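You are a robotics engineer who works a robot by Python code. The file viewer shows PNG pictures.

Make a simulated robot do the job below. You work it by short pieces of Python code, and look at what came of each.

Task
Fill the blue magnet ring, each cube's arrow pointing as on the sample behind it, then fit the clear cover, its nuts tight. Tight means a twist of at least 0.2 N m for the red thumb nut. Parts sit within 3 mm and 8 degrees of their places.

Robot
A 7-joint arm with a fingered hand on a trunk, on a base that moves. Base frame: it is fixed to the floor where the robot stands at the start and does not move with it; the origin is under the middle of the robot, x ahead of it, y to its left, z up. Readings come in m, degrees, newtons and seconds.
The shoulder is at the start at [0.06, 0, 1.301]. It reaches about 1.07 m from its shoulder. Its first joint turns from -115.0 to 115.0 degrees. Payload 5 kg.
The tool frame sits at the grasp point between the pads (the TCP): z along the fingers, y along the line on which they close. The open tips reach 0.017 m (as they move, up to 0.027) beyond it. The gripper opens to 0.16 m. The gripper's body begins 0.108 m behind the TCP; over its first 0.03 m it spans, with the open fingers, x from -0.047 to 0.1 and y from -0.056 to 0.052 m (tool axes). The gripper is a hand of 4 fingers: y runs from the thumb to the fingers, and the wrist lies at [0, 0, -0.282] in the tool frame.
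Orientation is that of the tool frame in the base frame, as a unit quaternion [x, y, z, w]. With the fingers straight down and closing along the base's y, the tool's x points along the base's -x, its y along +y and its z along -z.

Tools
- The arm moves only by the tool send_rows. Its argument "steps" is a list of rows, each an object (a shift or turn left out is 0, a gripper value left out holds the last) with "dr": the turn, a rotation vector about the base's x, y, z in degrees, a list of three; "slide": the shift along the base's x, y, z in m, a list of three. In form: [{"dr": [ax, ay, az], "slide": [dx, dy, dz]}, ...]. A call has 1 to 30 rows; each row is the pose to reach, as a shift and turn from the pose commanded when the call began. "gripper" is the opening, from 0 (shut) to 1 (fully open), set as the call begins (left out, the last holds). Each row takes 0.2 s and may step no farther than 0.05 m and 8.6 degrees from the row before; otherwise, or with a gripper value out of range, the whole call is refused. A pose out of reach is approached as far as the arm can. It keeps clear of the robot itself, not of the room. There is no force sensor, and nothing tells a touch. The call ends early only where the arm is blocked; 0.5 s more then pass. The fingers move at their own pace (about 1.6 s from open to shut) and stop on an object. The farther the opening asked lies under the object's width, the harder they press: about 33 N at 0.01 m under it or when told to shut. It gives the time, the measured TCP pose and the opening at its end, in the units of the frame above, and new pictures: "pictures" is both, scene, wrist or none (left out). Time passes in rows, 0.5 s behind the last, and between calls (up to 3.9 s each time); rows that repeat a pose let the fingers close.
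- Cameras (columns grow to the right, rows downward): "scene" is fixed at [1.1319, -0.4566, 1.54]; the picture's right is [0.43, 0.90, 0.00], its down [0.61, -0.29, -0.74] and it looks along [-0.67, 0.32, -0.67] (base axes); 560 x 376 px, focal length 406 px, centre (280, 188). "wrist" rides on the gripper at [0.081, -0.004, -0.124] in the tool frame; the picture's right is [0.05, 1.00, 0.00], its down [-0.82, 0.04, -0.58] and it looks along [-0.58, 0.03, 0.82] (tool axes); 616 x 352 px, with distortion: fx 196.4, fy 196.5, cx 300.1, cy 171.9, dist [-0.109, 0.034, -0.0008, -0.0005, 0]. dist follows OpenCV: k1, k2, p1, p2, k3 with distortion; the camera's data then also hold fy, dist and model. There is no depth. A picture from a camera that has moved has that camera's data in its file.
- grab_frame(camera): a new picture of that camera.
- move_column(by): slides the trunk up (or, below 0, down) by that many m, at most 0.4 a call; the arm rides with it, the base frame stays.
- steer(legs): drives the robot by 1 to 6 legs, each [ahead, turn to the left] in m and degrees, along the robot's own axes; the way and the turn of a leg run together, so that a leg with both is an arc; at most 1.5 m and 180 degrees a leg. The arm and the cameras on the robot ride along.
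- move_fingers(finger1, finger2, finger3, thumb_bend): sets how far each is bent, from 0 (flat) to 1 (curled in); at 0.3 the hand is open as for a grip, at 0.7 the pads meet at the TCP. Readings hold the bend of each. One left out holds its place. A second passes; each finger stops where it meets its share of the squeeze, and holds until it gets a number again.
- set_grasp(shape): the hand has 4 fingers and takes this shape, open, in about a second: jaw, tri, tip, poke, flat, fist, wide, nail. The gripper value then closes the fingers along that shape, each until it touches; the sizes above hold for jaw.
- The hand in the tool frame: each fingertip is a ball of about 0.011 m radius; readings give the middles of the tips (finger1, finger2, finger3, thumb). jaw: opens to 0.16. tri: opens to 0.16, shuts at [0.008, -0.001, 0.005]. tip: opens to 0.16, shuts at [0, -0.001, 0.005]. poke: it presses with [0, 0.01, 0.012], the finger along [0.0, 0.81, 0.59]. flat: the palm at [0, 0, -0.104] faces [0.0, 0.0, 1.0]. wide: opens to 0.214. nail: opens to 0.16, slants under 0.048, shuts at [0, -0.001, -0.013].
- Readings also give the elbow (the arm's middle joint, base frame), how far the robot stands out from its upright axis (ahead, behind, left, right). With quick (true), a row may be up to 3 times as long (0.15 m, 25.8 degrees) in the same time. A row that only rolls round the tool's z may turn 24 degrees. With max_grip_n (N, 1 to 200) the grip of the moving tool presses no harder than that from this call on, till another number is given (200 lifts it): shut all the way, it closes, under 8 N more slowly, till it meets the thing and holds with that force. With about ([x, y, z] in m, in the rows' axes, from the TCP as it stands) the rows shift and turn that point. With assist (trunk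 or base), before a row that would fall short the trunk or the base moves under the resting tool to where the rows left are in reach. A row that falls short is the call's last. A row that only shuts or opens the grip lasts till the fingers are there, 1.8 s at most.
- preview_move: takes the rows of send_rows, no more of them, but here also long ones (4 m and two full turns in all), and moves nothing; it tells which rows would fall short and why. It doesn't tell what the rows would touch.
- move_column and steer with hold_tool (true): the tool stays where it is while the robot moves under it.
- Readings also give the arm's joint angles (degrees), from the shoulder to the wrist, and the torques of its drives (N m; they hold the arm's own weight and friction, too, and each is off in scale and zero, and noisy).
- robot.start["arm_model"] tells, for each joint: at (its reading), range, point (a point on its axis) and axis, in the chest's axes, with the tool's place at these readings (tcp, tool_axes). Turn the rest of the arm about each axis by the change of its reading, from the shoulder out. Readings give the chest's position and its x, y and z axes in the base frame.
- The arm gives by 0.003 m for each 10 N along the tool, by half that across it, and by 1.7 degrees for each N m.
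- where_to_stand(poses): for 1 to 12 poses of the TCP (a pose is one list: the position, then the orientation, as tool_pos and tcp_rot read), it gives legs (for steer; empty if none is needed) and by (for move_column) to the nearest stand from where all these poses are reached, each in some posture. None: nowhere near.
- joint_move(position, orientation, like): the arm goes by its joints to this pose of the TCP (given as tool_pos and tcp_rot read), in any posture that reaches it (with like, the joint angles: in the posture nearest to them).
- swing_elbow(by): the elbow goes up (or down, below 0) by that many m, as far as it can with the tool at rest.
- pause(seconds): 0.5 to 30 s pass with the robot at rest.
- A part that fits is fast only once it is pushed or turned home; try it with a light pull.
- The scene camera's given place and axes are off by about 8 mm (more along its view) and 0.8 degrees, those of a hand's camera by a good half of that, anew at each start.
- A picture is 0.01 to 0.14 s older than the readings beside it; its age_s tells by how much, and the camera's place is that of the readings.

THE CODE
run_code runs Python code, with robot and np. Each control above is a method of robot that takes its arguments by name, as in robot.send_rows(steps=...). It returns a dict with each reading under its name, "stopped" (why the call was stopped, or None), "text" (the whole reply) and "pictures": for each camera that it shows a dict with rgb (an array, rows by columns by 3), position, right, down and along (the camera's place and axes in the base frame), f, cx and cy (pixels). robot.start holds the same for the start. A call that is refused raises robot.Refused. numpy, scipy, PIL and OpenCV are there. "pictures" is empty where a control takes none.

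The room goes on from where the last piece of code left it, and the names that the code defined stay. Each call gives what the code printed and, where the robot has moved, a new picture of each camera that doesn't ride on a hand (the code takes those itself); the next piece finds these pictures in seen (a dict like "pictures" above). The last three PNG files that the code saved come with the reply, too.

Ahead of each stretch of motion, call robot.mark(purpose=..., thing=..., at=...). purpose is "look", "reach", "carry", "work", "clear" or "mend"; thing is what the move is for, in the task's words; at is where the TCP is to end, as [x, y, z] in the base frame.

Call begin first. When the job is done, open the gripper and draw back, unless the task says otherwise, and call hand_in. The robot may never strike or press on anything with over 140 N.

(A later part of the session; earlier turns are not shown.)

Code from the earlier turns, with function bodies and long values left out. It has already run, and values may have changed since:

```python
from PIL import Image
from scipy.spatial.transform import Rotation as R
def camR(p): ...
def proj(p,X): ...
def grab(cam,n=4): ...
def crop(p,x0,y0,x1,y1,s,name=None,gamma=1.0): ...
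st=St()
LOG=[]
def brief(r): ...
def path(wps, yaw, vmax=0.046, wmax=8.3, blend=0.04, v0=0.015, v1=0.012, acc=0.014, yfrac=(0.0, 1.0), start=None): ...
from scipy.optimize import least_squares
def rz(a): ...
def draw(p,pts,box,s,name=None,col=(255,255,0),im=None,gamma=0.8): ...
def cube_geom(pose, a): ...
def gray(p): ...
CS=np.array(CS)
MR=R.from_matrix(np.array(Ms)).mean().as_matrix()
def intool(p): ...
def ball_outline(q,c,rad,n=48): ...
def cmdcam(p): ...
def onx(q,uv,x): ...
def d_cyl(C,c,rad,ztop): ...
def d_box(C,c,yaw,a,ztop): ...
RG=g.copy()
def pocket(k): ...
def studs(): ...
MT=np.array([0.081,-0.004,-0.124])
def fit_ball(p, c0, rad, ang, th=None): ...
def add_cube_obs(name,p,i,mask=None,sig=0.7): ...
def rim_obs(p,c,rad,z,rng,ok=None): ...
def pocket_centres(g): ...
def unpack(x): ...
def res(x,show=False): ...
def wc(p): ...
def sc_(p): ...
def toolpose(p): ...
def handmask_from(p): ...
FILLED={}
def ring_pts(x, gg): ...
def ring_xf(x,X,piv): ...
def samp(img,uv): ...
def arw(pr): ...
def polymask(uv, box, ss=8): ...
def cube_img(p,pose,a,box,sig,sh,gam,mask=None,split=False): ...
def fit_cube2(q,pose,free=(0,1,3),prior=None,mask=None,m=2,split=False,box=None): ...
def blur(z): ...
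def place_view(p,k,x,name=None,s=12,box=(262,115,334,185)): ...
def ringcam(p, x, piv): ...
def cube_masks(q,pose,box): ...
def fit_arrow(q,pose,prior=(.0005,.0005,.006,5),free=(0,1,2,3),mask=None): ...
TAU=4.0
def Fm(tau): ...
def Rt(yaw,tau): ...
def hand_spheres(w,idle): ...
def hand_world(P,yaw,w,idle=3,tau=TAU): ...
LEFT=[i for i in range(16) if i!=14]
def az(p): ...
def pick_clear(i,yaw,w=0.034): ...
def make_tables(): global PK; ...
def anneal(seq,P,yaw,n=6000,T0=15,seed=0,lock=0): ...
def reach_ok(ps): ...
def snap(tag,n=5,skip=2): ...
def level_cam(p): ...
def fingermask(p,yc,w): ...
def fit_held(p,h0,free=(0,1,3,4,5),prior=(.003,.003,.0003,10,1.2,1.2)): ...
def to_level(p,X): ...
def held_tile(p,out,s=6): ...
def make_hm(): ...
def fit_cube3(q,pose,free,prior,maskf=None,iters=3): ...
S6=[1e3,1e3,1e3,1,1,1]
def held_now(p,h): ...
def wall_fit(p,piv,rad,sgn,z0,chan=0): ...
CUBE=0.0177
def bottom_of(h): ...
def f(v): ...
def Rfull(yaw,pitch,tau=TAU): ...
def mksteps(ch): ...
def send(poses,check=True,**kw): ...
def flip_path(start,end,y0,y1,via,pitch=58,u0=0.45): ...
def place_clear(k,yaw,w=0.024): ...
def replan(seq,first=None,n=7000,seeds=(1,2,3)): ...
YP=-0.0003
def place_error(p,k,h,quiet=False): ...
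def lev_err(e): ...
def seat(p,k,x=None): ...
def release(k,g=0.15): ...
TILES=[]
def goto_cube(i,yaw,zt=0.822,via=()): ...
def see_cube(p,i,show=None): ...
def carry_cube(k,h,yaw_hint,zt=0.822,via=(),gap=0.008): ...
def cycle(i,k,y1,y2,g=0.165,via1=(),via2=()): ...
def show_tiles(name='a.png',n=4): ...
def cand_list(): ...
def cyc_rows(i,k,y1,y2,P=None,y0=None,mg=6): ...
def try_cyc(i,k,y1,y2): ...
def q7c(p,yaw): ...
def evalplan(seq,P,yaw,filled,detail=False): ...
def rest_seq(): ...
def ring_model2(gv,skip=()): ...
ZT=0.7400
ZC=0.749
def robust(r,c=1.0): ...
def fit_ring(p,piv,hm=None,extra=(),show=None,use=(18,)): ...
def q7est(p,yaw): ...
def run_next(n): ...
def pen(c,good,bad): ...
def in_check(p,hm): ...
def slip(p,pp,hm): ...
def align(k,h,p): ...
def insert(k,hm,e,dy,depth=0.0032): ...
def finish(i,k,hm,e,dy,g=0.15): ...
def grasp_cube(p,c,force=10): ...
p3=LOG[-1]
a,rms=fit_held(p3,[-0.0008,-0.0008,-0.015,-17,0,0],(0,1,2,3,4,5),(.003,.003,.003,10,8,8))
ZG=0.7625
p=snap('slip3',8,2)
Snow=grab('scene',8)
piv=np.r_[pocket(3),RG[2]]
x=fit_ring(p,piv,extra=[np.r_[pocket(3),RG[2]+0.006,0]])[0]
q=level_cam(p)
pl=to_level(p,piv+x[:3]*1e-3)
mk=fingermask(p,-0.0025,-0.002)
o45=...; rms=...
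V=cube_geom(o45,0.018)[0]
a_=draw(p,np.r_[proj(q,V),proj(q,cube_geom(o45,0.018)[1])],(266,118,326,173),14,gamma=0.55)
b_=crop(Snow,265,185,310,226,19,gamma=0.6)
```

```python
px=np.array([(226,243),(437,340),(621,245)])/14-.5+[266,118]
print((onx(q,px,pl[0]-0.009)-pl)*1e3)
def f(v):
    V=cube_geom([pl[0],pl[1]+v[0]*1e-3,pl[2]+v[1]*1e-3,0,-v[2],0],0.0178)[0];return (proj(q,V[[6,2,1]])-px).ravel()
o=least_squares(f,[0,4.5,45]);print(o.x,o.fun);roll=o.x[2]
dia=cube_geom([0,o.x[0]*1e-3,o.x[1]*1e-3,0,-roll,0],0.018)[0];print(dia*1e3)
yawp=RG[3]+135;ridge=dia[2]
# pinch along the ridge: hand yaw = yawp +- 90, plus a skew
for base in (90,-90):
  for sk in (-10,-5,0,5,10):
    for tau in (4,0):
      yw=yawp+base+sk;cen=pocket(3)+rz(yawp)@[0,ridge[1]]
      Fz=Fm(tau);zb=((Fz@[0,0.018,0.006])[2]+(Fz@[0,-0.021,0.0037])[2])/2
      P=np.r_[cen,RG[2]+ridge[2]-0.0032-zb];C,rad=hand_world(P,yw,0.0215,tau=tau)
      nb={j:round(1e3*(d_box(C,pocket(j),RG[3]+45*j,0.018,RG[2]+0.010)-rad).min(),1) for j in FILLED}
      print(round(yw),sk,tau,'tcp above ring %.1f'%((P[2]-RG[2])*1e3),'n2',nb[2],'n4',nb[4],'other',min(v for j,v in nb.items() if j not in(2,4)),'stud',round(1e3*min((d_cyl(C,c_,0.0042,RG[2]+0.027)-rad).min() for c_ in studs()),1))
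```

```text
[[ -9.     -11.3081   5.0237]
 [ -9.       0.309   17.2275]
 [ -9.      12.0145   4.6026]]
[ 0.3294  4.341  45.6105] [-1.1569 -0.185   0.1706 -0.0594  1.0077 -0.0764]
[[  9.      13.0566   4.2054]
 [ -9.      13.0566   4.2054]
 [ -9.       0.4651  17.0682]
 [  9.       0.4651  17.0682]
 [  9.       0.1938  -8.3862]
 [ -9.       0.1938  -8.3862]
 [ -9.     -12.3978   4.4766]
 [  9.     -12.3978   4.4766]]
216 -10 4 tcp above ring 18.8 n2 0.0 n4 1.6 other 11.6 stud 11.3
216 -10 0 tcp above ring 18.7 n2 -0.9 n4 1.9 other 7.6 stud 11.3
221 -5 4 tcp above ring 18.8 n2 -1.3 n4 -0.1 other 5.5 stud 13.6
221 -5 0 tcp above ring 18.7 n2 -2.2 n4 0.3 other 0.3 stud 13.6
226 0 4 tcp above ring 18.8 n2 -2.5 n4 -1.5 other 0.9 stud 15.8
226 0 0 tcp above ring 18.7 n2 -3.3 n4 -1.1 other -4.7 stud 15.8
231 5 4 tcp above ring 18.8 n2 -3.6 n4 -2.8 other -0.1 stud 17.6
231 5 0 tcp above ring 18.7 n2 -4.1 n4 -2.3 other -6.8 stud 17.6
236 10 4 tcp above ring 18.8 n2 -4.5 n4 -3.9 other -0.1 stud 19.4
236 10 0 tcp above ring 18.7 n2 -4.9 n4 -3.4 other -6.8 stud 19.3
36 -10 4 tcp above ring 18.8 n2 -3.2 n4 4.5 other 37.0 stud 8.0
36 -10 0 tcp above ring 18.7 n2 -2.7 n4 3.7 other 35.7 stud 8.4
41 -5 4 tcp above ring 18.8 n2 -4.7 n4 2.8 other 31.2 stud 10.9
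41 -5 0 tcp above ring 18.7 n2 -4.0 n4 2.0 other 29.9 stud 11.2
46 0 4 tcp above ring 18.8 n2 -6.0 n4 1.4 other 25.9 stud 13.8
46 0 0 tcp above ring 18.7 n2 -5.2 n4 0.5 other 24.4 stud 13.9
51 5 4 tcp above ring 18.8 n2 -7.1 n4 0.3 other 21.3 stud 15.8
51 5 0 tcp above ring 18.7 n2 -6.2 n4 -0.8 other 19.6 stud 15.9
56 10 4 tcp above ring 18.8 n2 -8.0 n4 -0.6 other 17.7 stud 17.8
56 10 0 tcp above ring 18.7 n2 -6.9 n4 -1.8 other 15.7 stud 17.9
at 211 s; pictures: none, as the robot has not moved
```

```python
yw=yawp+84;cen=pocket(3)+rz(yawp)@[0,ridge[1]]
robot.mark(purpose='mend',thing='magnet cube that slipped and lies rolled in its pocket',at=[float(cen[0]),float(cen[1]),0.774])
off=np.array([-0.0024,-0.0009,-0.0019]);hp=np.r_[cen-rz(yw)@[0,YP],RG[2]+0.037]-off;P_=st.P.copy();y_=st.yaw
ps=[(P_+[0,0,0.010],y_)]+[(np.r_[P_[:2]+(hp[:2]-P_[:2])*(j+1)/11,P_[2]+0.019],y_+(yw-y_)*(j+1)/11) for j in range(10)]+[(hp+[0,0,0.008],yw),(hp,yw)]
r=send(ps,gripper=0.137);brief(r);print(r['fingertips'])
p=snap('hovdia',6,3);x=fit_ring(p,piv,extra=[np.r_[pocket(3),RG[2]+0.006,0]])[0];print(x)
cl=to_level(p,np.r_[cen,RG[2]+ridge[2]]+x[:3]*1e-3);print(cl)
q=level_cam(p);pl=to_level(p,piv+x[:3]*1e-3)
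out,rms=fit_cube3(q,[*cl[:2],pl[2]+0.0044,-84,0,45],(0,1,3,5),[.002,.002,.003,5,20,10],lambda pose:fingermask(p,-0.001,0.02));print(out*S6,rms)
draw(p,np.r_[proj(q,cube_geom(out,0.018)[0]),proj(q,[cl])],(240,105,355,185),10,'b.png',gamma=0.6)
```

```text
t 214.1 pos [0.4076, -0.076, 0.7919] yaw 219.77 tilt [ 2.28 -2.95] w 0.0211 q [4.3, 55.6, -5.7, 130.1, -12.2, -9.7, 59.7] stopped None
[[0.0304, 0.1248, -0.0147], [-0.0007, 0.0207, 0.0062], [-0.0296, 0.125, -0.0147], [0.0006, -0.0229, 0.0049]]
[-0.2776 -0.0643  0.0884  0.0473 -0.0227 -0.0082]
[ 0.0011 -0.0007 -0.02  ]
[  1.3644  -0.3414 -32.6674 -84.6281   0.      47.996 ] 11.792977252140759
at 214 s; pictures: scene, b.png
```

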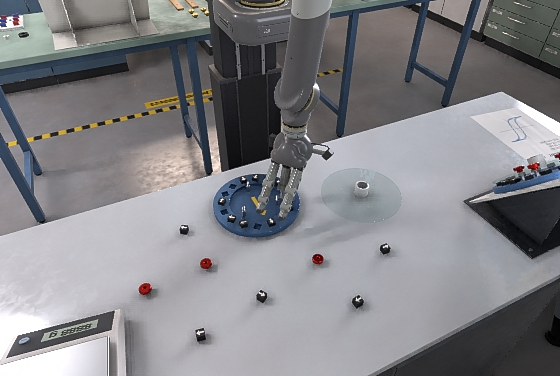

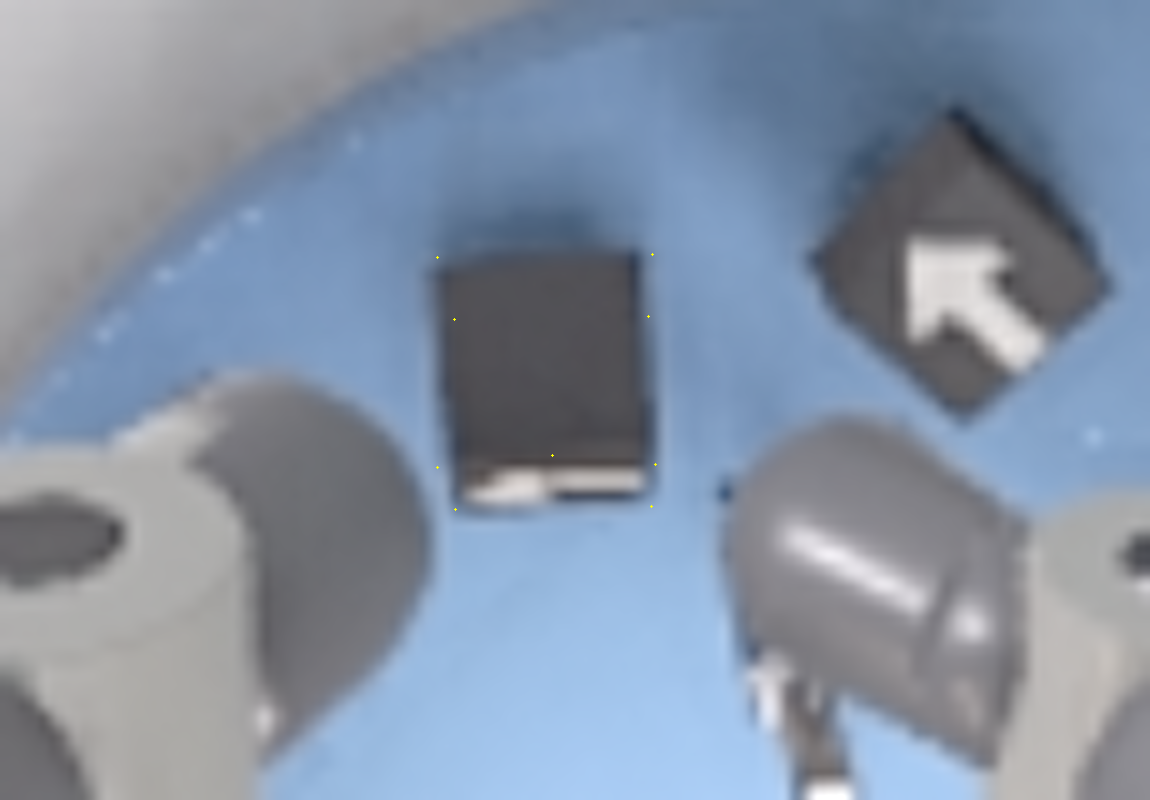

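```python
d_=np.r_[rz(st.yaw)@[0.0014,-0.0007],-0.0181];P_=st.P.copy();yy=st.yaw
r=send([(P_+d_*[1,1,.15],yy),(P_+d_*[1,1,.55],yy),(P_+d_*[1,1,.85],yy),(P_+d_,yy)]);p=snap('atdia',5,3)
x=fit_ring(p,piv,extra=[np.r_[pocket(3),RG[2]+0.006,0]])[0];cl=to_level(p,np.r_[cen,RG[2]+ridge[2]]+x[:3]*1e-3);print('ridge',cl,r['fingertips'])
a_=crop(p,250,115,345,185,8,gamma=0.6)
if abs(cl[0])<0.0016 and cl[2]>-0.0032:
    r=send([(st.P,yy)],check=False,gripper=0.04,max_grip_n=10);print(r['width'],r['fingertips']);p=snap('gripdia',5,3)
Image.fromarray(np.hstack([a_,crop(p,250,115,345,185,8,gamma=0.6)])).save('b.png')
```

```text
ridge [-0.0001 -0.0002 -0.0034] [[0.0304, 0.1248, -0.0147], [-0.0007, 0.0207, 0.0062], [-0.0296, 0.125, -0.0147], [0.0006, -0.0229, 0.0049]]
at 215 s; pictures: scene, b.png
```

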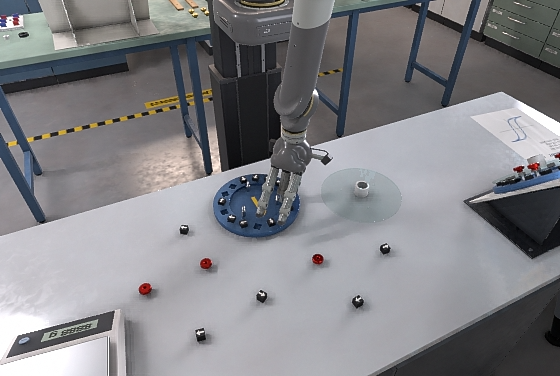

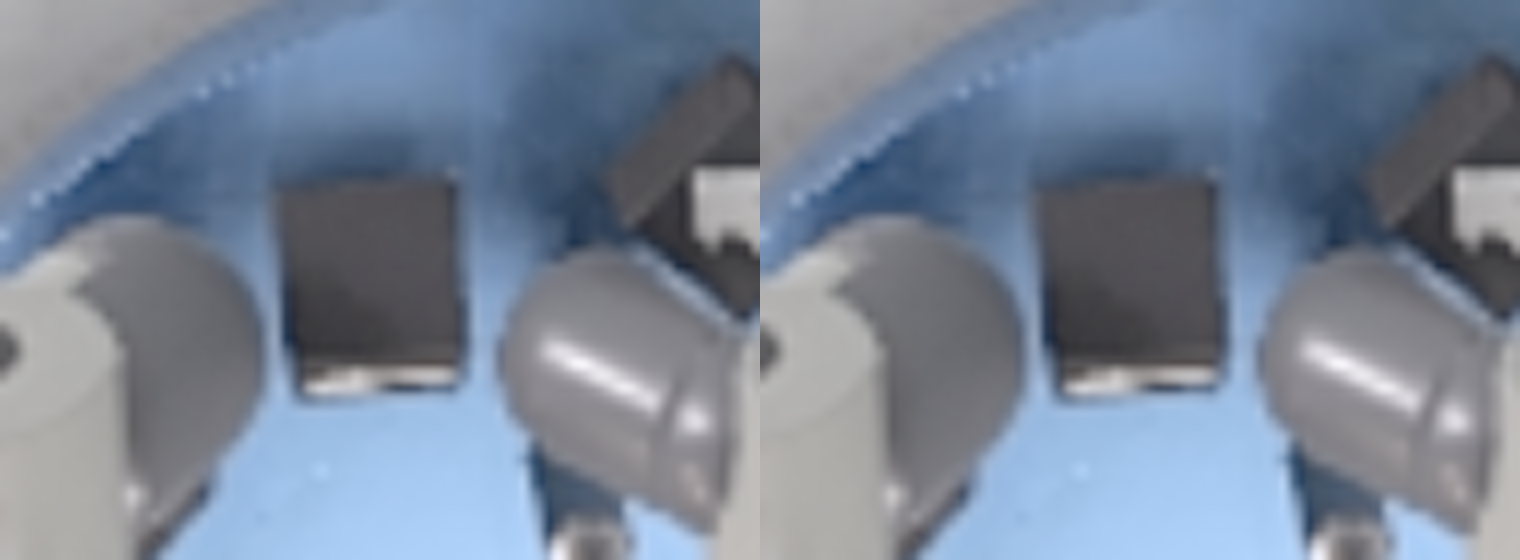

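```python
q=level_cam(p);pl=to_level(p,piv+x[:3]*1e-3);print(pl,x,toolpose(p)[0]-st.P,p['read']['joint torques'][1],LOG[-2]['read']['joint torques'][1])
px=np.array([(273,183),(460,180),(284,356),(468,352),(298,400),(461,388)])/8-.5+[250,115]
def f(v,zf=None):
    V=cube_geom([v[0]*1e-3,v[1]*1e-3,v[2]*1e-3 if zf is None else zf,0,0,0],0.0178)[0]
    c_=V.mean(0);V=(V-c_)@(R.from_euler('z',v[4],degrees=True)*R.from_euler('y',v[3],degrees=True)).as_matrix().T+c_
    return np.r_[(proj(q,V[[6,5,2,1,3,0]])-px).ravel()]
o=least_squares(f,[0,0,-16,45,6]);print(o.x,np.round(o.fun,1))
o=least_squares(lambda v:f(v,pl[2]+0.0047),[0,0,-16,45,6]);print(o.x,np.round(o.fun,1))
C,rad=hand_world(toolpose(p)[0]-x[:3]*1e-3,toolpose(p)[1],0.0225,idle=1)
print({j:round(1e3*(d_box(C,pocket(j),RG[3]+45*j,0.018,RG[2]+0.010)-rad).min(),1) for j in (2,4)})
```

```text
[-0.0007 -0.0001 -0.0205] [ 1.0127  0.1555  0.0431  0.1154  0.0533 -0.0481] [-0.     -0.0004 -0.0003] -26.74 -27.09
[  2.04     0.2961 -20.1871  44.153    4.1954] [ 0.5  0.3 -0.4 -0.6  0.4  0.5  0.3 -0.3 -0.6 -0.1 -0.4  0.2]
[ -0.5319  -0.0602 513.4524  44.9162   4.2001] [ 0.1 -0.2 -0.  -1.1  0.   0.9  0.8 -0.  -0.9  0.2 -0.   0.4]
{2: np.float64(-0.5), 4: np.float64(0.6)}
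at 215 s; pictures: none, as the robot has not moved
```

```python
t1=st.P+np.r_[rz(yy)@[-0.0003,0],-0.0015]
send([(t1,yy)]);r=send([(t1,yy)],check=False,gripper=0.04,max_grip_n=10);print(r['width'],r['fingertips']);p=snap('gripdia',5,3)
a_=crop(p,250,115,345,185,8,gamma=0.6)
x=fit_ring(p,piv,extra=[np.r_[pocket(3),RG[2]+0.006,0]])[0];print(to_level(p,np.r_[cen,RG[2]+ridge[2]]+x[:3]*1e-3))
assert 0.011<r['width']<0.0185
end=np.array([0.50,-0.03,0.778])
ps=path([np.r_[t1[:2],0.806],np.r_[end[:2],0.806],end],yy,blend=0.012,v0=0.004,v1=0.005,acc=0.006)
n=len(ps);ps=[(p_,y_,TAU,-22*np.clip((j-3)/(n-5),0,1)) for j,(p_,y_) in enumerate(ps)];print(n)
r=send(ps);p=snap('tipheld',5,3);print(r['width'])
q=level_cam(p);out,rms=fit_cube3(q,[0.0,0,-0.0148,-86,0,45],(0,1,2,3,4,5),[.002,.002,.001,5,5,8],lambda pose:fingermask(p,-0.0003,0.014));print(out*S6,rms)
V=cube_geom(out,0.018)[0]@R.from_euler('y',-22,degrees=True).as_matrix().T;Pz=(p['position']-camR(p)@MR.T@MT)[2];drop=Pz+V[:,2].min()-ZT;print(Pz,drop)
Image.fromarray(np.hstack([a_,draw(p,proj(q,cube_geom(out,0.018)[0]),(250,115,345,185),8,gamma=0.6)])).save('b.png')
```

```text
0.0144 [[0.0298, 0.1122, -0.0052], [-0.0009, 0.0167, 0.0063], [-0.0304, 0.1116, -0.0045], [0.0003, -0.0201, 0.0035]]
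[ 0.0001  0.0009 -0.0033]
10
0.0143
[  1.5092   0.6765 -17.0115 -81.1876  -1.6756  40.4885] 14.276947690363663
0.7769332496989224 0.010152476708203184
at 220 s; pictures: scene, b.png
```

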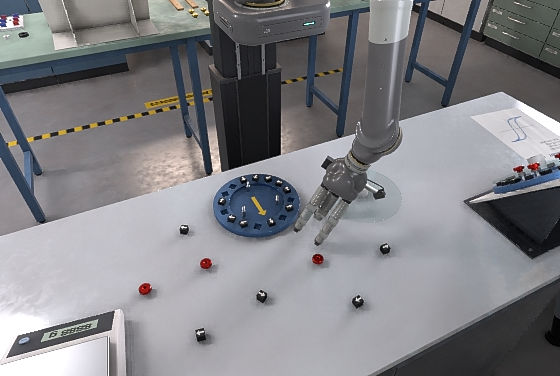

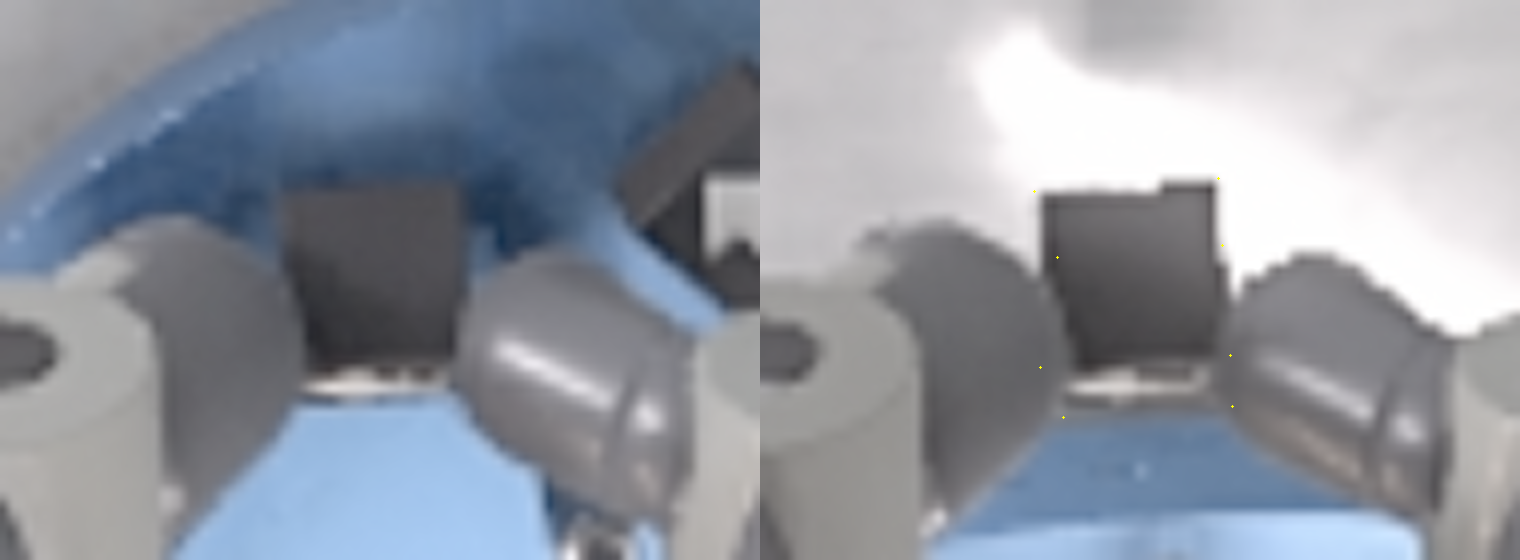

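```python
t1=st.P+[0,0,-0.0102]
send([(st.P+[0,0,-0.006],yy),(t1,yy)]);send([(t1,yy)],check=False,gripper=0.18);st.g=0.18
p=snap('stood',5,5);q=wc(p);Pt=p['position']-camR(p)@MR.T@MT
c,rms=fit_cube3(q,np.r_[Pt[:2]+rz(yy)@[0.002,0],ZC,(yy-84)%360],(0,1,3),[.01,.01,1,30,1,1],lambda pose:fingermask(p,-0.001,0.027),iters=4);print(c,rms,Pt)
draw(p,np.r_[proj(q,cube_geom(c,CUBE)[0]),proj(q,cube_geom(c,CUBE)[1])],(250,105,345,185),8,'b.png',gamma=0.6)
CS[12]=c[:4];make_tables()
PLAN=replan(rest_seq(),n=3000,seeds=(1,2,3))
```

```text
[  0.4959  -0.032    0.749  136.0967   0.       0.    ] 15.991747248396486 [ 0.498  -0.0303  0.7674]
230.0 [(9, 12, 269, 361, 0), (8, 1, 302, 316, 0), (2, 3, 238, 136, 36), (11, 15, 186, 226, 0), (5, 9, 262, 406, 20), (12, 10, 406, 361, 23)]
at 222 s; pictures: scene, b.png
```

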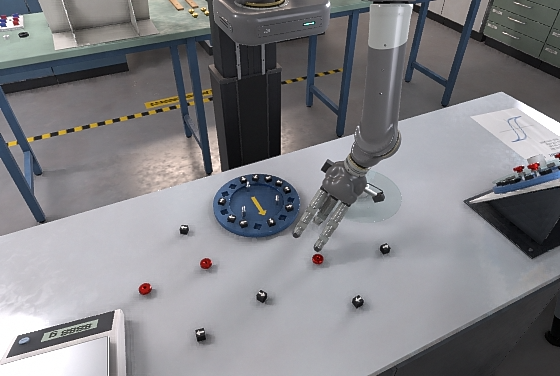

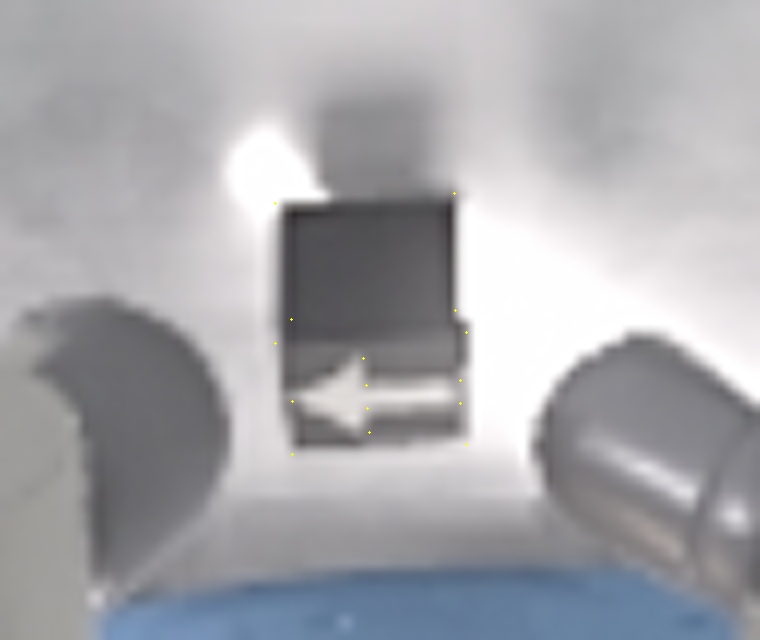

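```python
ZG=0.7627
def goto_cube(i,yaw,zt=0.822,via=()):
    c=CS[i];hp=np.r_[c[:2]-rz(yaw)@[0,YP]+[0.0008,0.0015],ZG+0.024+0.0015]
    robot.mark(purpose='reach',thing='magnet cube',at=[float(hp[0]),float(hp[1]),float(ZG)])
    ps=path([np.r_[st.P[:2],zt],*via,np.r_[hp[:2],zt],hp],yaw,blend=0.027,yfrac=(0.10,0.92),v0=0.008,v1=0.008,acc=0.011,wmax=8.3 if st.pitch==0 else 7)
    if st.pitch: ps=[(p_,y_,TAU,st.pitch*(1-np.clip(j/5,0,1))) for j,(p_,y_) in enumerate(ps)]
    r=send(ps);print('cube',i,'t',r['time'],'q',r['joint angles']);return snap('hov%d'%i,5,3)
def grasp_cube(p,c,force=10):
    P,y,M=toolpose(p);rel=90*np.round((c[3]-y)/90);yt=c[3]-rel
    offz=0.5*(P[2]-0.0003-st.P[2])+0.5*(-0.0013)
    tgt=np.r_[c[:2]-rz(yt)@[0,YP],ZG];cmd=tgt+(st.P-P);cmd[2]=ZG-offz;cy=yt+(st.yaw-y);z0=st.P[2]
    ps=[(np.r_[st.P[:2]*.05+cmd[:2]*.95,z0*.8+cmd[2]*.2],cy),(np.r_[cmd[:2],z0*.45+cmd[2]*.55],cy),(np.r_[cmd[:2],z0*.12+cmd[2]*.88],cy),(cmd,cy)]
    if z0-cmd[2]<0.012: ps=ps[1::2]
    send(ps,**({'gripper':0.175} if st.g<0.155 else {}));z1=toolpose(snap('pre',1,2))[0][2];zs=[z1];zc_=ZG
    if z1>ZG+0.0011:
        cmd=cmd-[0,0,(z1-ZG)*0.8];send([(cmd,cy)]);zs=[];print('  sank by %.1f'%((z1-ZG)*800))
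    r=send([(cmd,cy)],check=False,gripper=0.04,max_grip_n=force)
    p2=snap('grip');P2,y2,M2=toolpose(p2);zs.append(P2[2])
    zk=ZC-(0.6*(np.mean(zs)-0.0003)+0.4*ZG)
    h,rms=fit_held(p2,[0,YP,zk,rel%360,0,0],(0,1,3));hz,_=fit_held(p2,h,(0,1,2,3),(.003,.003,.003,10,1,1))
    h[2]=zk+0.2*np.clip(hz[2]+0.001-zk,-0.001,0.0015);h,rms=fit_held(p2,h,(0,1,3))
    print('  grip w',r['width'],'tcp err',np.round((P2-tgt)*1e3,1),'pre %.1f'%((z1-ZG)*1e3),'held',np.round(h*S6,2)[:4],round(rms,1),'kin z %.2f free z %.2f'%(zk*1e3,hz[2]*1e3))
    assert 0.012<r['width']<0.0185 and rms<18
    return p2,h
def try_cyc(i,k,y1,y2):
    rows=cyc_rows(i,k,y1,y2)
    if st.pitch: rows=[(*a,TAU,0.) for a in rows]
    r=robot.preview_move(steps=mksteps(rows));return 'every row is in reach' in r['text'],r['text'][:140]
run_next(2)
```

```text
cube 9 t 224.5 q [1.6, 67.2, 10.5, 86.0, -31.7, 29.3, 17.8]
  seen [ 0.6609  0.0599  0.749  88.2935] off map [-0.   0.1] -0.7 rms [8.5, 28.9]
  grip w 0.0145 tcp err [-2.2  0.1  0.2] pre -0.1 held [  0.59  -0.14 -13.72 179.69] 7.7 kin z -13.52 free z -15.62
  pocket 12 t 231.1 q [60.7, 60.2, 19.8, 117.7, -70.4, 18.4, -80.7] idle 0.27
  hovp12: level err [1.17 1.58] gap 8.86 dyaw 0.02 held [  0.49  -0.03 -13.72 179.71  -0.68   0.42] | ring [ 1.72  0.54  1.28 -0.08] 261 0.17 sd [0.06 0.08 0.16] | off [-2.8 -2.6 -0.8]
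  mouth12: level err [ 0.71 -0.84] gap 0.71 dyaw 0.09 held [  0.52  -0.02 -13.72 179.72  -0.56   0.24] | ring [1.95 0.55 0.66 0.03] 269 0.18 sd [0.07 0.08 0.17] | off [-3.6 -1.8 -1.4]
  mouth12: level err [-0.37 -0.27] gap 0.41 dyaw -0.05 held [  0.4   -0.03 -13.72 179.76  -0.64   0.86] | ring [ 2.33  0.95 -0.03 -0.03] 266 0.2 sd [0.07 0.07 0.17] | off [-2.9 -1.7 -1.7]
  in12: level err [ 0.36 -0.2 ] gap -1.74 dyaw -0.02 held [  0.4   -0.03 -13.61 179.76  -0.64   0.86] | ring [ 0.91  1.18  1.34 -0.05] 276 0.19 sd [0.07 0.07 0.16] | off [-3.4 -1.5 -0.4]
  q2 torque -28.37 -> -27.41
NOT ENTERED
filled [0, 2, 4, 5, 6, 7, 8, 11, 13, 14]
at 233 s; pictures: scene, a.png
```

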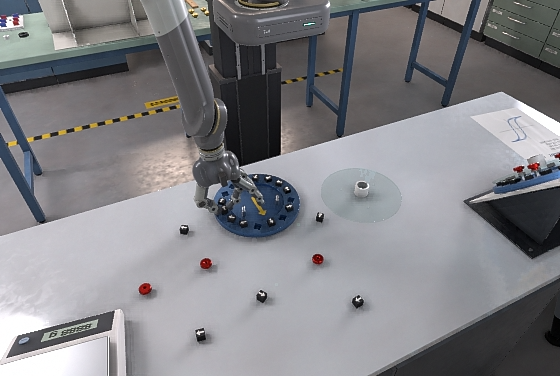

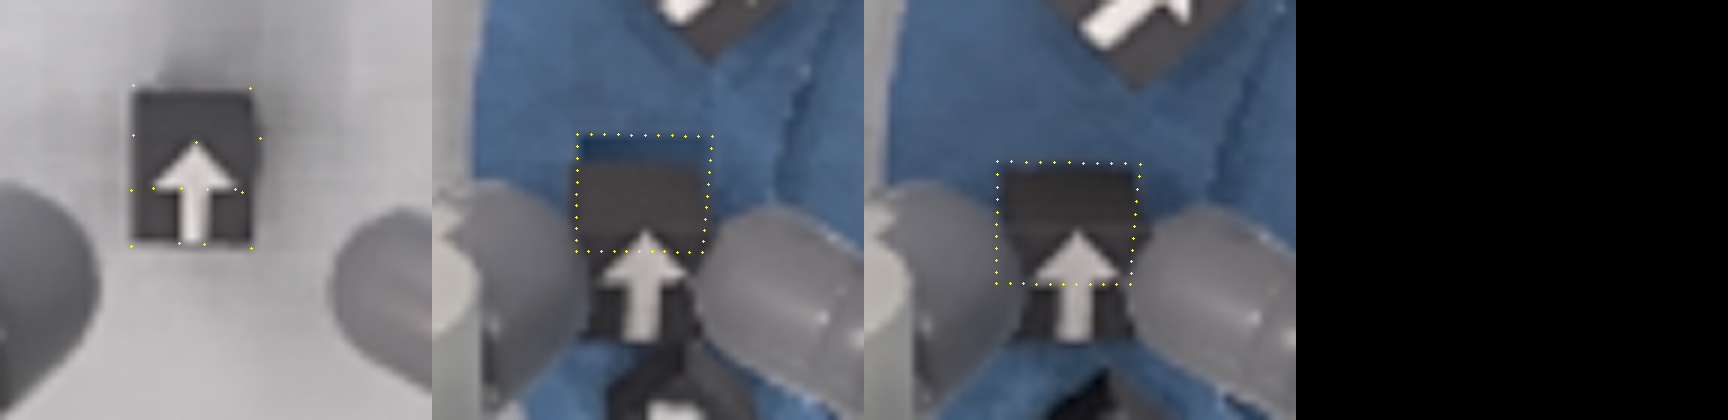

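```python
def finish(i,k,hm,e,dy,g=0.15):
    p,e,dy=insert(k,hm,e,dy,depth=min(0.0032,-bottom_of(hm)[2]-0.0198));TILES.append(place_view(p,k,p['x'],s=6,box=(262,112,334,182)))
    print('  q2 torque',LOG[-2]['read']['joint torques'][1],'->',p['read']['joint torques'][1])
    if e[2]<0.0016: print('NOT ENTERED');return False
    return let_go(i,k,g)
def let_go(i,k,g):
    p,ok,x=release(k,g);TILES.append(place_view(p,k,x,s=6,box=(262,112,334,182)));st.g=g
    if ok:
        FILLED[k]=np.r_[pocket(k),RG[2]+0.001,RG[3]+45*k]
        if i in LEFT: LEFT.remove(i)
    else: print('NOT SEATED')
    return ok
ZG=0.763
if let_go(9,12,0.165): run_next(1)
else: show_tiles()
```

```text
seat 12 xy [0.  0.1] top 9.5 yaw 0.5 tilt 0.8 rms 6.2 w 0.0285
cube 8 t 237.5 q [41.2, 75.1, 24.8, 72.0, -45.9, 44.1, -49.7]
  seen [ 0.656  -0.2722  0.749  32.6709] off map [1.2 0.3] 1.2 rms [8.0, 24.1]
  grip w 0.0148 tcp err [-0.5  2.1  0.7] pre 1.1 held [  0.96  -0.06 -14.55  89.02] 6.5 kin z -14.35 free z -16.43
  pocket 1 t 242.6 q [26.9, 57.5, 7.3, 119.3, -53.1, 4.2, -18.9] idle 0.22
  hovp1: level err [1.31 2.35] gap 7.99 dyaw -0.75 held [  1.01   0.03 -14.55  90.11   0.05   0.13] | ring [2.19 0.3  0.4  0.14] 261 0.21 sd [0.07 0.08 0.19] | off [-4.3 -1.7 -1.7]
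  mouth1: level err [-0.16 -1.4 ] gap 1.58 dyaw -0.12 held [  1.01   0.05 -14.55  89.92   0.19   0.14] | ring [1.   0.53 0.58 0.07] 230 0.22 sd [0.06 0.08 0.19] | off [-3.2 -0.8 -1.4]
  mouth1: level err [-0.93 -0.41] gap 1.37 dyaw -0.05 held [  1.02   0.06 -14.55  89.95   0.19   0.13] | ring [1.12 0.98 1.11 0.16] 237 0.23 sd [0.07 0.09 0.18] | off [-2.5 -1.4 -1. ]
  mouth1: level err [ 0.24 -0.24] gap 1.05 dyaw -0.13 held [  1.02   0.05 -14.55  89.95   0.17   0.13] | ring [1.35 0.79 0.74 0.15] 236 0.2 sd [0.06 0.08 0.19] | off [-2.8 -0.9 -0.8]
  in1: level err [0.02 0.03] gap -3.01 dyaw -0.07 held [  1.02   0.05 -14.46  89.95   0.17   0.13] | ring [ 1.2  -0.37 -0.23  0.07] 232 0.21 sd [0.06 0.08 0.18] | off [-2.8 -1.1 -0.7]
  q2 torque -28.79 -> -29.42
  seat 1 xy [0.1 0.1] top 9.6 yaw -1.4 tilt 2.7 rms 4.8 w 0.0284
filled [0, 1, 2, 4, 5, 6, 7, 8, 11, 12, 13, 14]
at 247 s; pictures: scene, a.png
```

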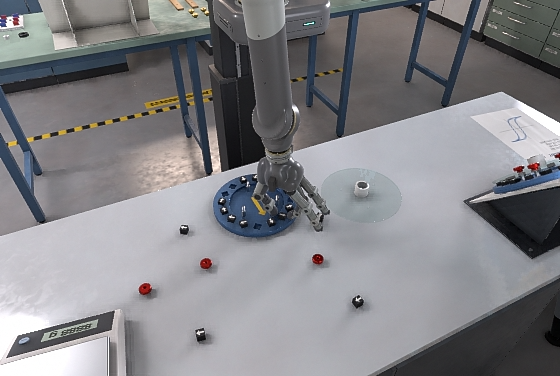

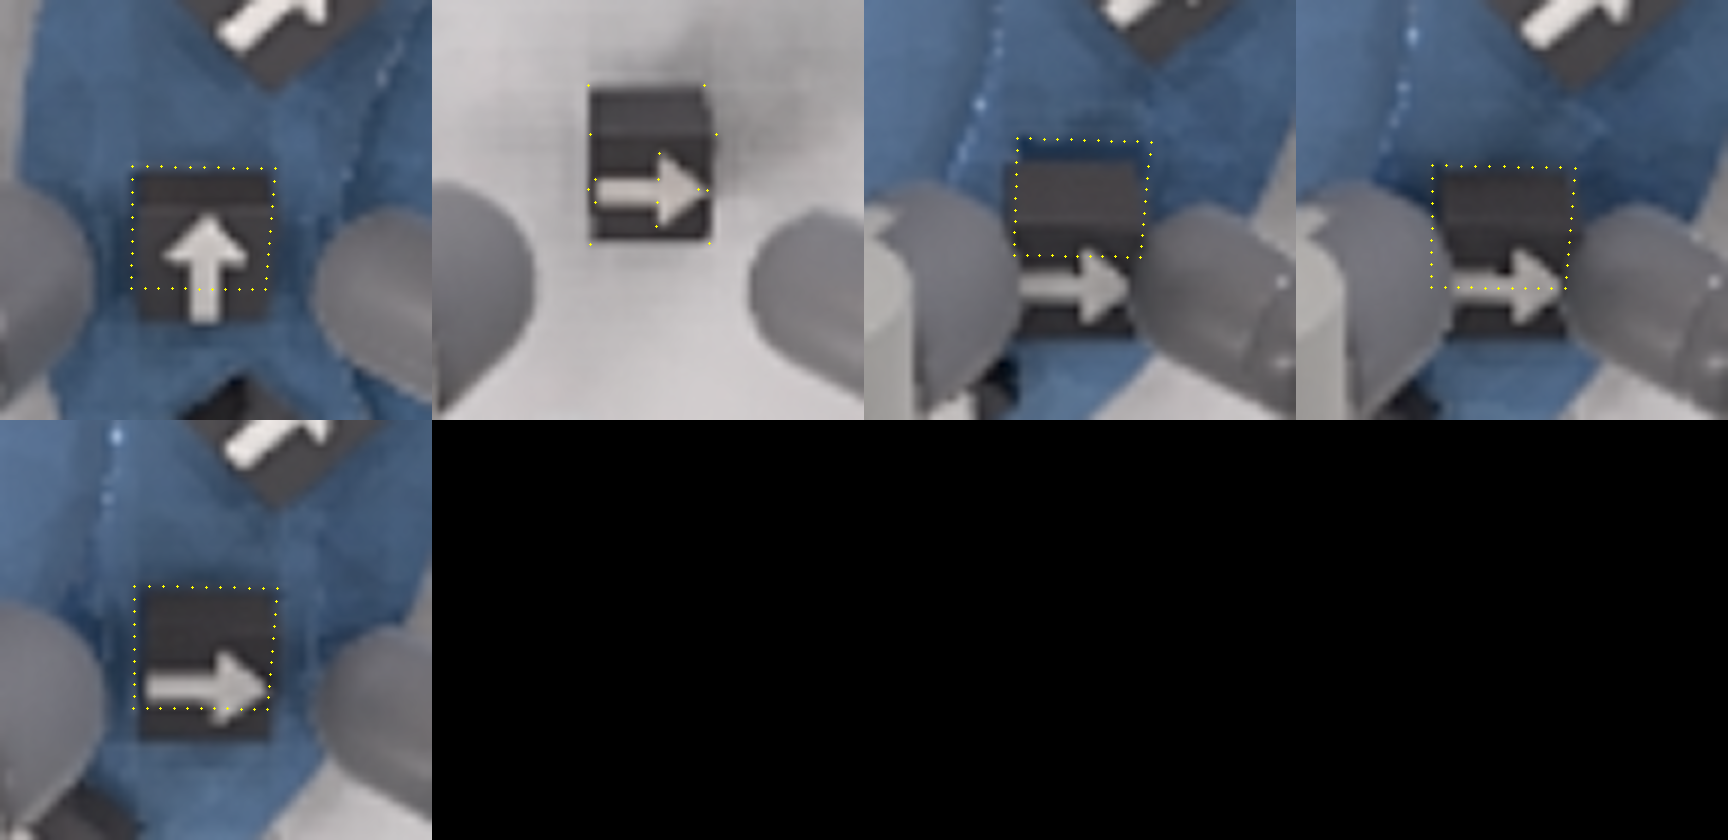

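```python
D=[(p['cmd'][1],p['off']) for p in LOG if p['tag'].startswith('mouth') and 'off' in p]
A_=np.array([[1,np.cos(np.radians(y)),np.sin(np.radians(y))] for y,_ in D]);B_=np.array([o_ for _,o_ in D]);OC=np.linalg.lstsq(A_,B_,rcond=None)[0];print(OC*1e3,(B_-A_@OC).std(0)*1e3)
def offr(y): return np.array([1,np.cos(np.radians(y)),np.sin(np.radians(y))])@OC
def carry_cube(k,h,yaw_hint,zt=0.822,via=(),gap=0.008):
    yaw=RG[3]+45*k-h[3];yaw+=360*np.round((yaw_hint-yaw)/360);assert abs(yaw-yaw_hint)<20
    b=bottom_of(h);hp=np.r_[pocket(k)-rz(yaw)@b[:2],RG[2]+gap-b[2]]-offr(yaw)
    robot.mark(purpose='carry',thing='magnet cube to its pocket in the blue magnet ring',at=[float(hp[0]),float(hp[1]),float(hp[2]-gap)])
    ps=path([np.r_[st.P[:2],zt],*via,np.r_[hp[:2],zt],hp],yaw,blend=0.022,yfrac=(0.10,0.88),v0=0.012,v1=0.005,acc=0.010)
    r=send(ps);print('  pocket',k,'t',r['time'],'q',r['joint angles'],'idle',r['bend'][0],'w',r['width']);return snap('hovp%d'%k,5,3)
def align(k,h,p):
    a,rms=held_now(p,h);hs=[a];e,dy,x=place_error(p,k,hs[0]);assert lev_err(e)<0.006 and abs(dy)<6 and rms<12
    t1=st.P+e+[0,0,0.0013]+0.4*(p['off']-offr(st.yaw));yy=st.yaw+dy*.7
    send([(np.r_[t1[:2],st.P[2]*.65+t1[2]*.35],yy),(t1+[0,0,0.0008],yy),(t1,yy)])
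    for it in range(5):
        p=snap('mouth%d'%k,5,3);hs.append(held_now(p,h)[0]);hm=(hs[0]+np.mean(hs[1:],0)*2)/3
        e,dy,x=place_error(p,k,hm)
        if (lev_err(e)<(0.0005 if it<2 else 0.0006) and abs(dy)<1.3) or it==4: break
        yy=st.yaw+(dy if abs(dy)>0.5 else 0)
        t1=st.P+np.r_[e[:2]*0.7,min(0,e[2]+0.0009) if -e[2]>0.0006 else e[2]+0.0012];send([(np.r_[t1[:2],max(st.P[2],t1[2])],yy),(t1,yy)])
    return p,hm,e,dy
run_next(2)
```

```text
[[-2.0388 -1.2605 -1.5327]
 [-1.0369 -0.1547 -0.0374]
 [-0.0005 -0.7066 -0.2043]] [0.51   0.4067 0.4184]
cube 2 t 250.2 q [54.8, 59.8, 5.9, 107.9, -27.3, 11.2, 1.2]
  seen [  0.3849  -0.3752   0.749  236.2702] off map [ 0.7 -0.4] -1.8 rms [8.7, 30.5]
  grip w 0.0143 tcp err [-0.7  0.2 -0.3] pre -0.4 held [ -0.79   0.42 -13.52   0.49] 8.1 kin z -13.59 free z -14.26
  pocket 3 t 256.7 q [6.1, 56.3, -3.4, 126.3, 45.8, -0.2, 80.4] idle 0.26 w 0.0142
  hovp3: level err [0.19 0.04] gap 9.90 dyaw 1.05 held [ -0.84   0.53 -13.52  -0.73  -0.49   0.48] | ring [0.35 0.47 0.82 0.2 ] 228 0.14 sd [0.14 0.1  0.21] | off [-1.2 -1.8  0.3]
  mouth3: level err [ 0.7  -0.06] gap 1.45 dyaw 0.46 held [ -0.84   0.53 -13.52  -0.81  -0.45   0.54] | ring [-0.53  1.42  1.01  0.11] 204 0.15 sd [0.19 0.14 0.2 ] | off [-0.7 -2.3 -0.4]
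  mouth3: level err [-0.29  0.56] gap 0.04 dyaw 0.59 held [ -0.88   0.55 -13.52  -0.84  -0.31   0.72] | ring [ 0.84  1.43 -0.17  0.21] 197 0.13 sd [0.14 0.11 0.21] | off [-0.7 -1.4 -1.2]
  mouth3: level err [0.1  0.07] gap 0.73 dyaw 0.17 held [ -0.91   0.56 -13.52  -0.85  -0.3    0.9 ] | ring [-0.09  1.11  0.85  0.25] 209 0.13 sd [0.14 0.11 0.2 ] | off [-0.7 -1.6 -1.7]
  in3: level err [-0.07  0.13] gap -1.82 dyaw 0.04 held [ -0.91   0.56 -13.23  -0.85  -0.3    0.9 ] | ring [-0.21  1.35  0.57  0.06] 189 0.13 sd [0.26 0.18 0.2 ] | off [-0.7 -1.4 -1.1]
  q2 torque -27.66 -> -27.49
  seat 3 xy [ 0.4 -0. ] top 10.5 yaw -0.2 tilt 2.8 rms 5.1 w 0.0242
cube 11 t 264.4 q [-2.7, 81.2, -17.5, 53.4, 4.2, 54.9, 56.4]
  seen [  0.7587  -0.0847   0.749  275.4358] off map [0.1 1.3] -0.3 rms [10.2, 25.8]
  sank by 1.5
  grip w 0.0173 tcp err [-0.3  1.4 -0.6] pre 1.9 held [  0.79  -0.5  -13.67  90.11] 9.4 kin z -13.47 free z -16.45
  pocket 15 t 270.2 q [23.7, 57.8, -1.8, 115.6, -0.2, 4.0, 17.9] idle 0.27 w 0.017
  hovp15: level err [0.72 0.56] gap 8.95 dyaw 1.05 held [  0.71  -0.64 -13.67  89.18  -1.79   1.07] | ring [-0.08 -0.05 -0.5  -0.17] 233 0.15 sd [0.18 0.36 0.22] | off [-0.8 -0.3 -0.4]
  mouth15: level err [-0.36 -0.21] gap 1.13 dyaw 0.20 held [  0.7   -0.48 -13.67  89.33  -0.73   1.11] | ring [-0.29  0.19  0.06  0.21] 232 0.15 sd [0.2  0.41 0.21] | off [-1.5 -0.5 -1. ]
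  in15: level err [-0.14  0.23] gap -2.13 dyaw 0.24 held [  0.7   -0.48 -13.63  89.33  -0.73   1.11] | ring [-0.5  -0.61 -0.25  0.05] 226 0.14 sd [0.2  0.42 0.2 ] | off [-1.7 -0.3 -0.3]
  q2 torque -30.37 -> -28.79
  seat 15 xy [-0.3  0.1] top 10.1 yaw -0.4 tilt 4.5 rms 8.1 w 0.0268
filled [0, 1, 2, 3, 4, 5, 6, 7, 8, 11, 12, 13, 14, 15]
at 273 s; pictures: scene, a.png
```

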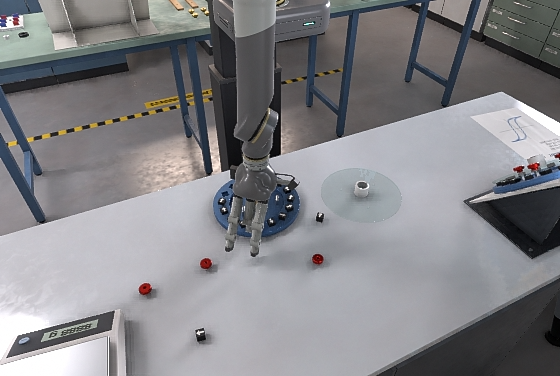

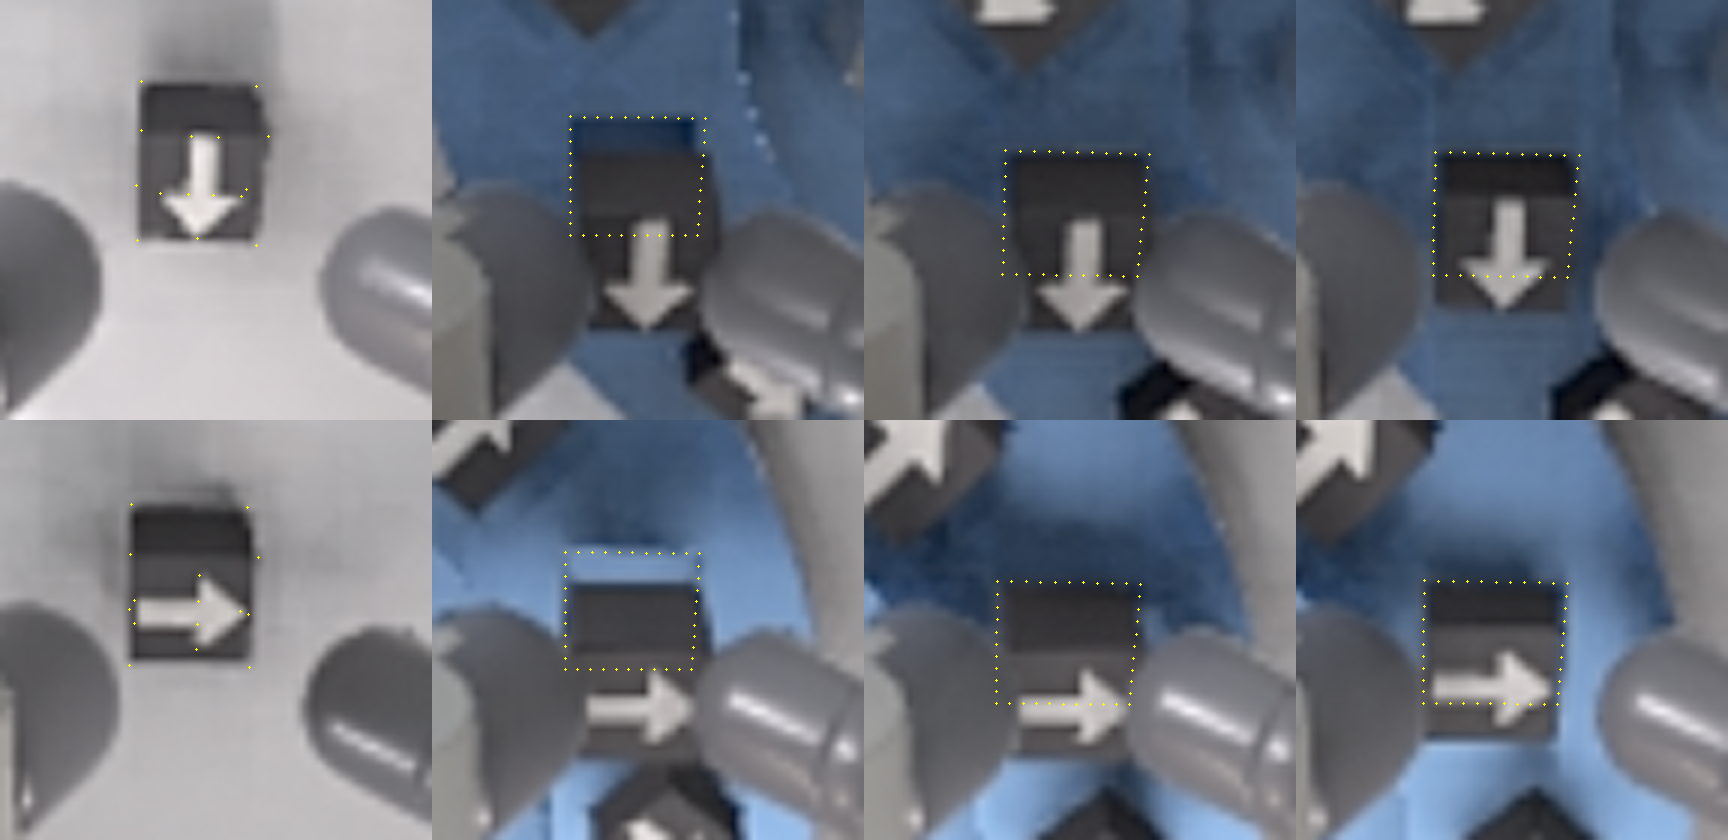

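```python
print(try_cyc(5,9,261.9,406.0))
rows=cyc_rows(5,9,261.9,406.0)
r=robot.preview_move(steps=mksteps(rows));print(r['text'])
print(st.last['text'])
print(CS[5],CS[12])
```

```text
(True, 'every row is in reach\nfingertips at the last pose, as now bent (base frame): [[0.193, -0.157, 0.781], [0.269, -0.188, 0.774], [0.229, -0.108')
every row is in reach
fingertips at the last pose, as now bent (base frame): [[0.193, -0.157, 0.781], [0.269, -0.188, 0.774], [0.229, -0.108, 0.784], [0.3, -0.219, 0.773]]
time: 273.0
tool_pos: [0.4624, -0.1997, 0.7758]
tcp_rot: [0.918, 0.395, 0.012, 0.031]
width: 0.0268
shape: tip
bend: [0.25, 0.65, 0.16, 0.64]
fingertips: [[0.0302, 0.0969, 0.0028], [0.0002, 0.0212, 0.0049], [-0.03, 0.1055, -0.0001], [0.0004, -0.0237, 0.0027]]
joint angles: [24.0, 59.5, -1.6, 114.8, -0.3, 2.4, 17.7]
joint torques: [1.4, -28.83, -0.13, -2.29, 0.15, 0.01, 0.03]
elbow: [0.3812, -0.1423, 1.4447]
joints allow a turn about the tool's z of: [240.0, -260.0]
trunk travel left (down, up): [-0.89, 0.1]
robot x, y, heading: [0.0013, -0.0029, 0.1]
stands out: [0.57, 0.302, 0.345, 0.345]
chest position: [0.0005, 0.0002, 1.2807]
chest axes: [[1.0, 0.0, 0.0], [0.0, 1.0, 0.0], [0.0, 0.0, 1.0]]
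[  0.6845  -0.4238   0.749  261.8999] [  0.4959  -0.032    0.749  136.0967]
at 273 s; pictures: scene
```

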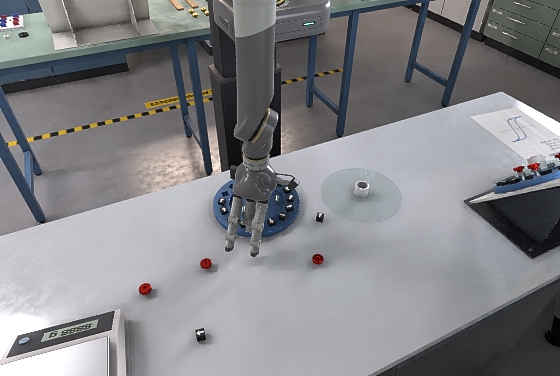

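```python
run_next(1)
```

```text
cube 5 t 275.8 q [38.0, 88.5, 10.7, 35.9, -27.8, 61.8, -40.0]
  seen [  0.6854  -0.4227   0.749  261.0904] off map [0.9 1.1] -0.8 rms [9.8, 27.1]
  grip w 0.0148 tcp err [ 1.3 -1.  -0. ] pre -0.3 held [ -1.52  -0.85 -13.92   1.42] 8.9 kin z -13.72 free z -15.91
  pocket 9 t 283.9 q [26.1, 58.2, -13.9, 132.5, -60.2, -16.2, -101.1] idle 0.26 w 0.0142
  hovp9: level err [-0.53  0.69] gap 8.23 dyaw 1.32 held [ -1.64  -0.51 -13.92   0.11  -0.29   0.42] | ring [ 1.25  1.26 -0.4   0.01] 152 0.19 sd [0.11 0.11 0.26] | off [-1.7 -2.  -1.5]
  mouth9: level err [-0.06  0.19] gap 1.53 dyaw 0.43 held [ -1.65  -0.57 -13.92   0.01  -0.66   0.48] | ring [ 2.22  1.07 -0.24 -0.03] 139 0.15 sd [0.13 0.13 0.27] | off [-2.  -1.9 -1.3]
  in9: level err [ 0.22 -0.  ] gap -2.08 dyaw 0.36 held [ -1.65  -0.57 -13.86   0.01  -0.66   0.48] | ring [ 2.75  1.19  0.83 -0.16] 122 0.14 sd [0.14 0.13 0.29] | off [-2.3 -2.1 -0.4]
  q2 torque -24.93 -> -25.05
  seat 9 xy [-0.5  0.1] top 11.7 yaw 1.2 tilt 0.8 rms 7.5 w 0.0241
filled [0, 1, 2, 3, 4, 5, 6, 7, 8, 9, 11, 12, 13, 14, 15]
at 287 s; pictures: scene, a.png
```

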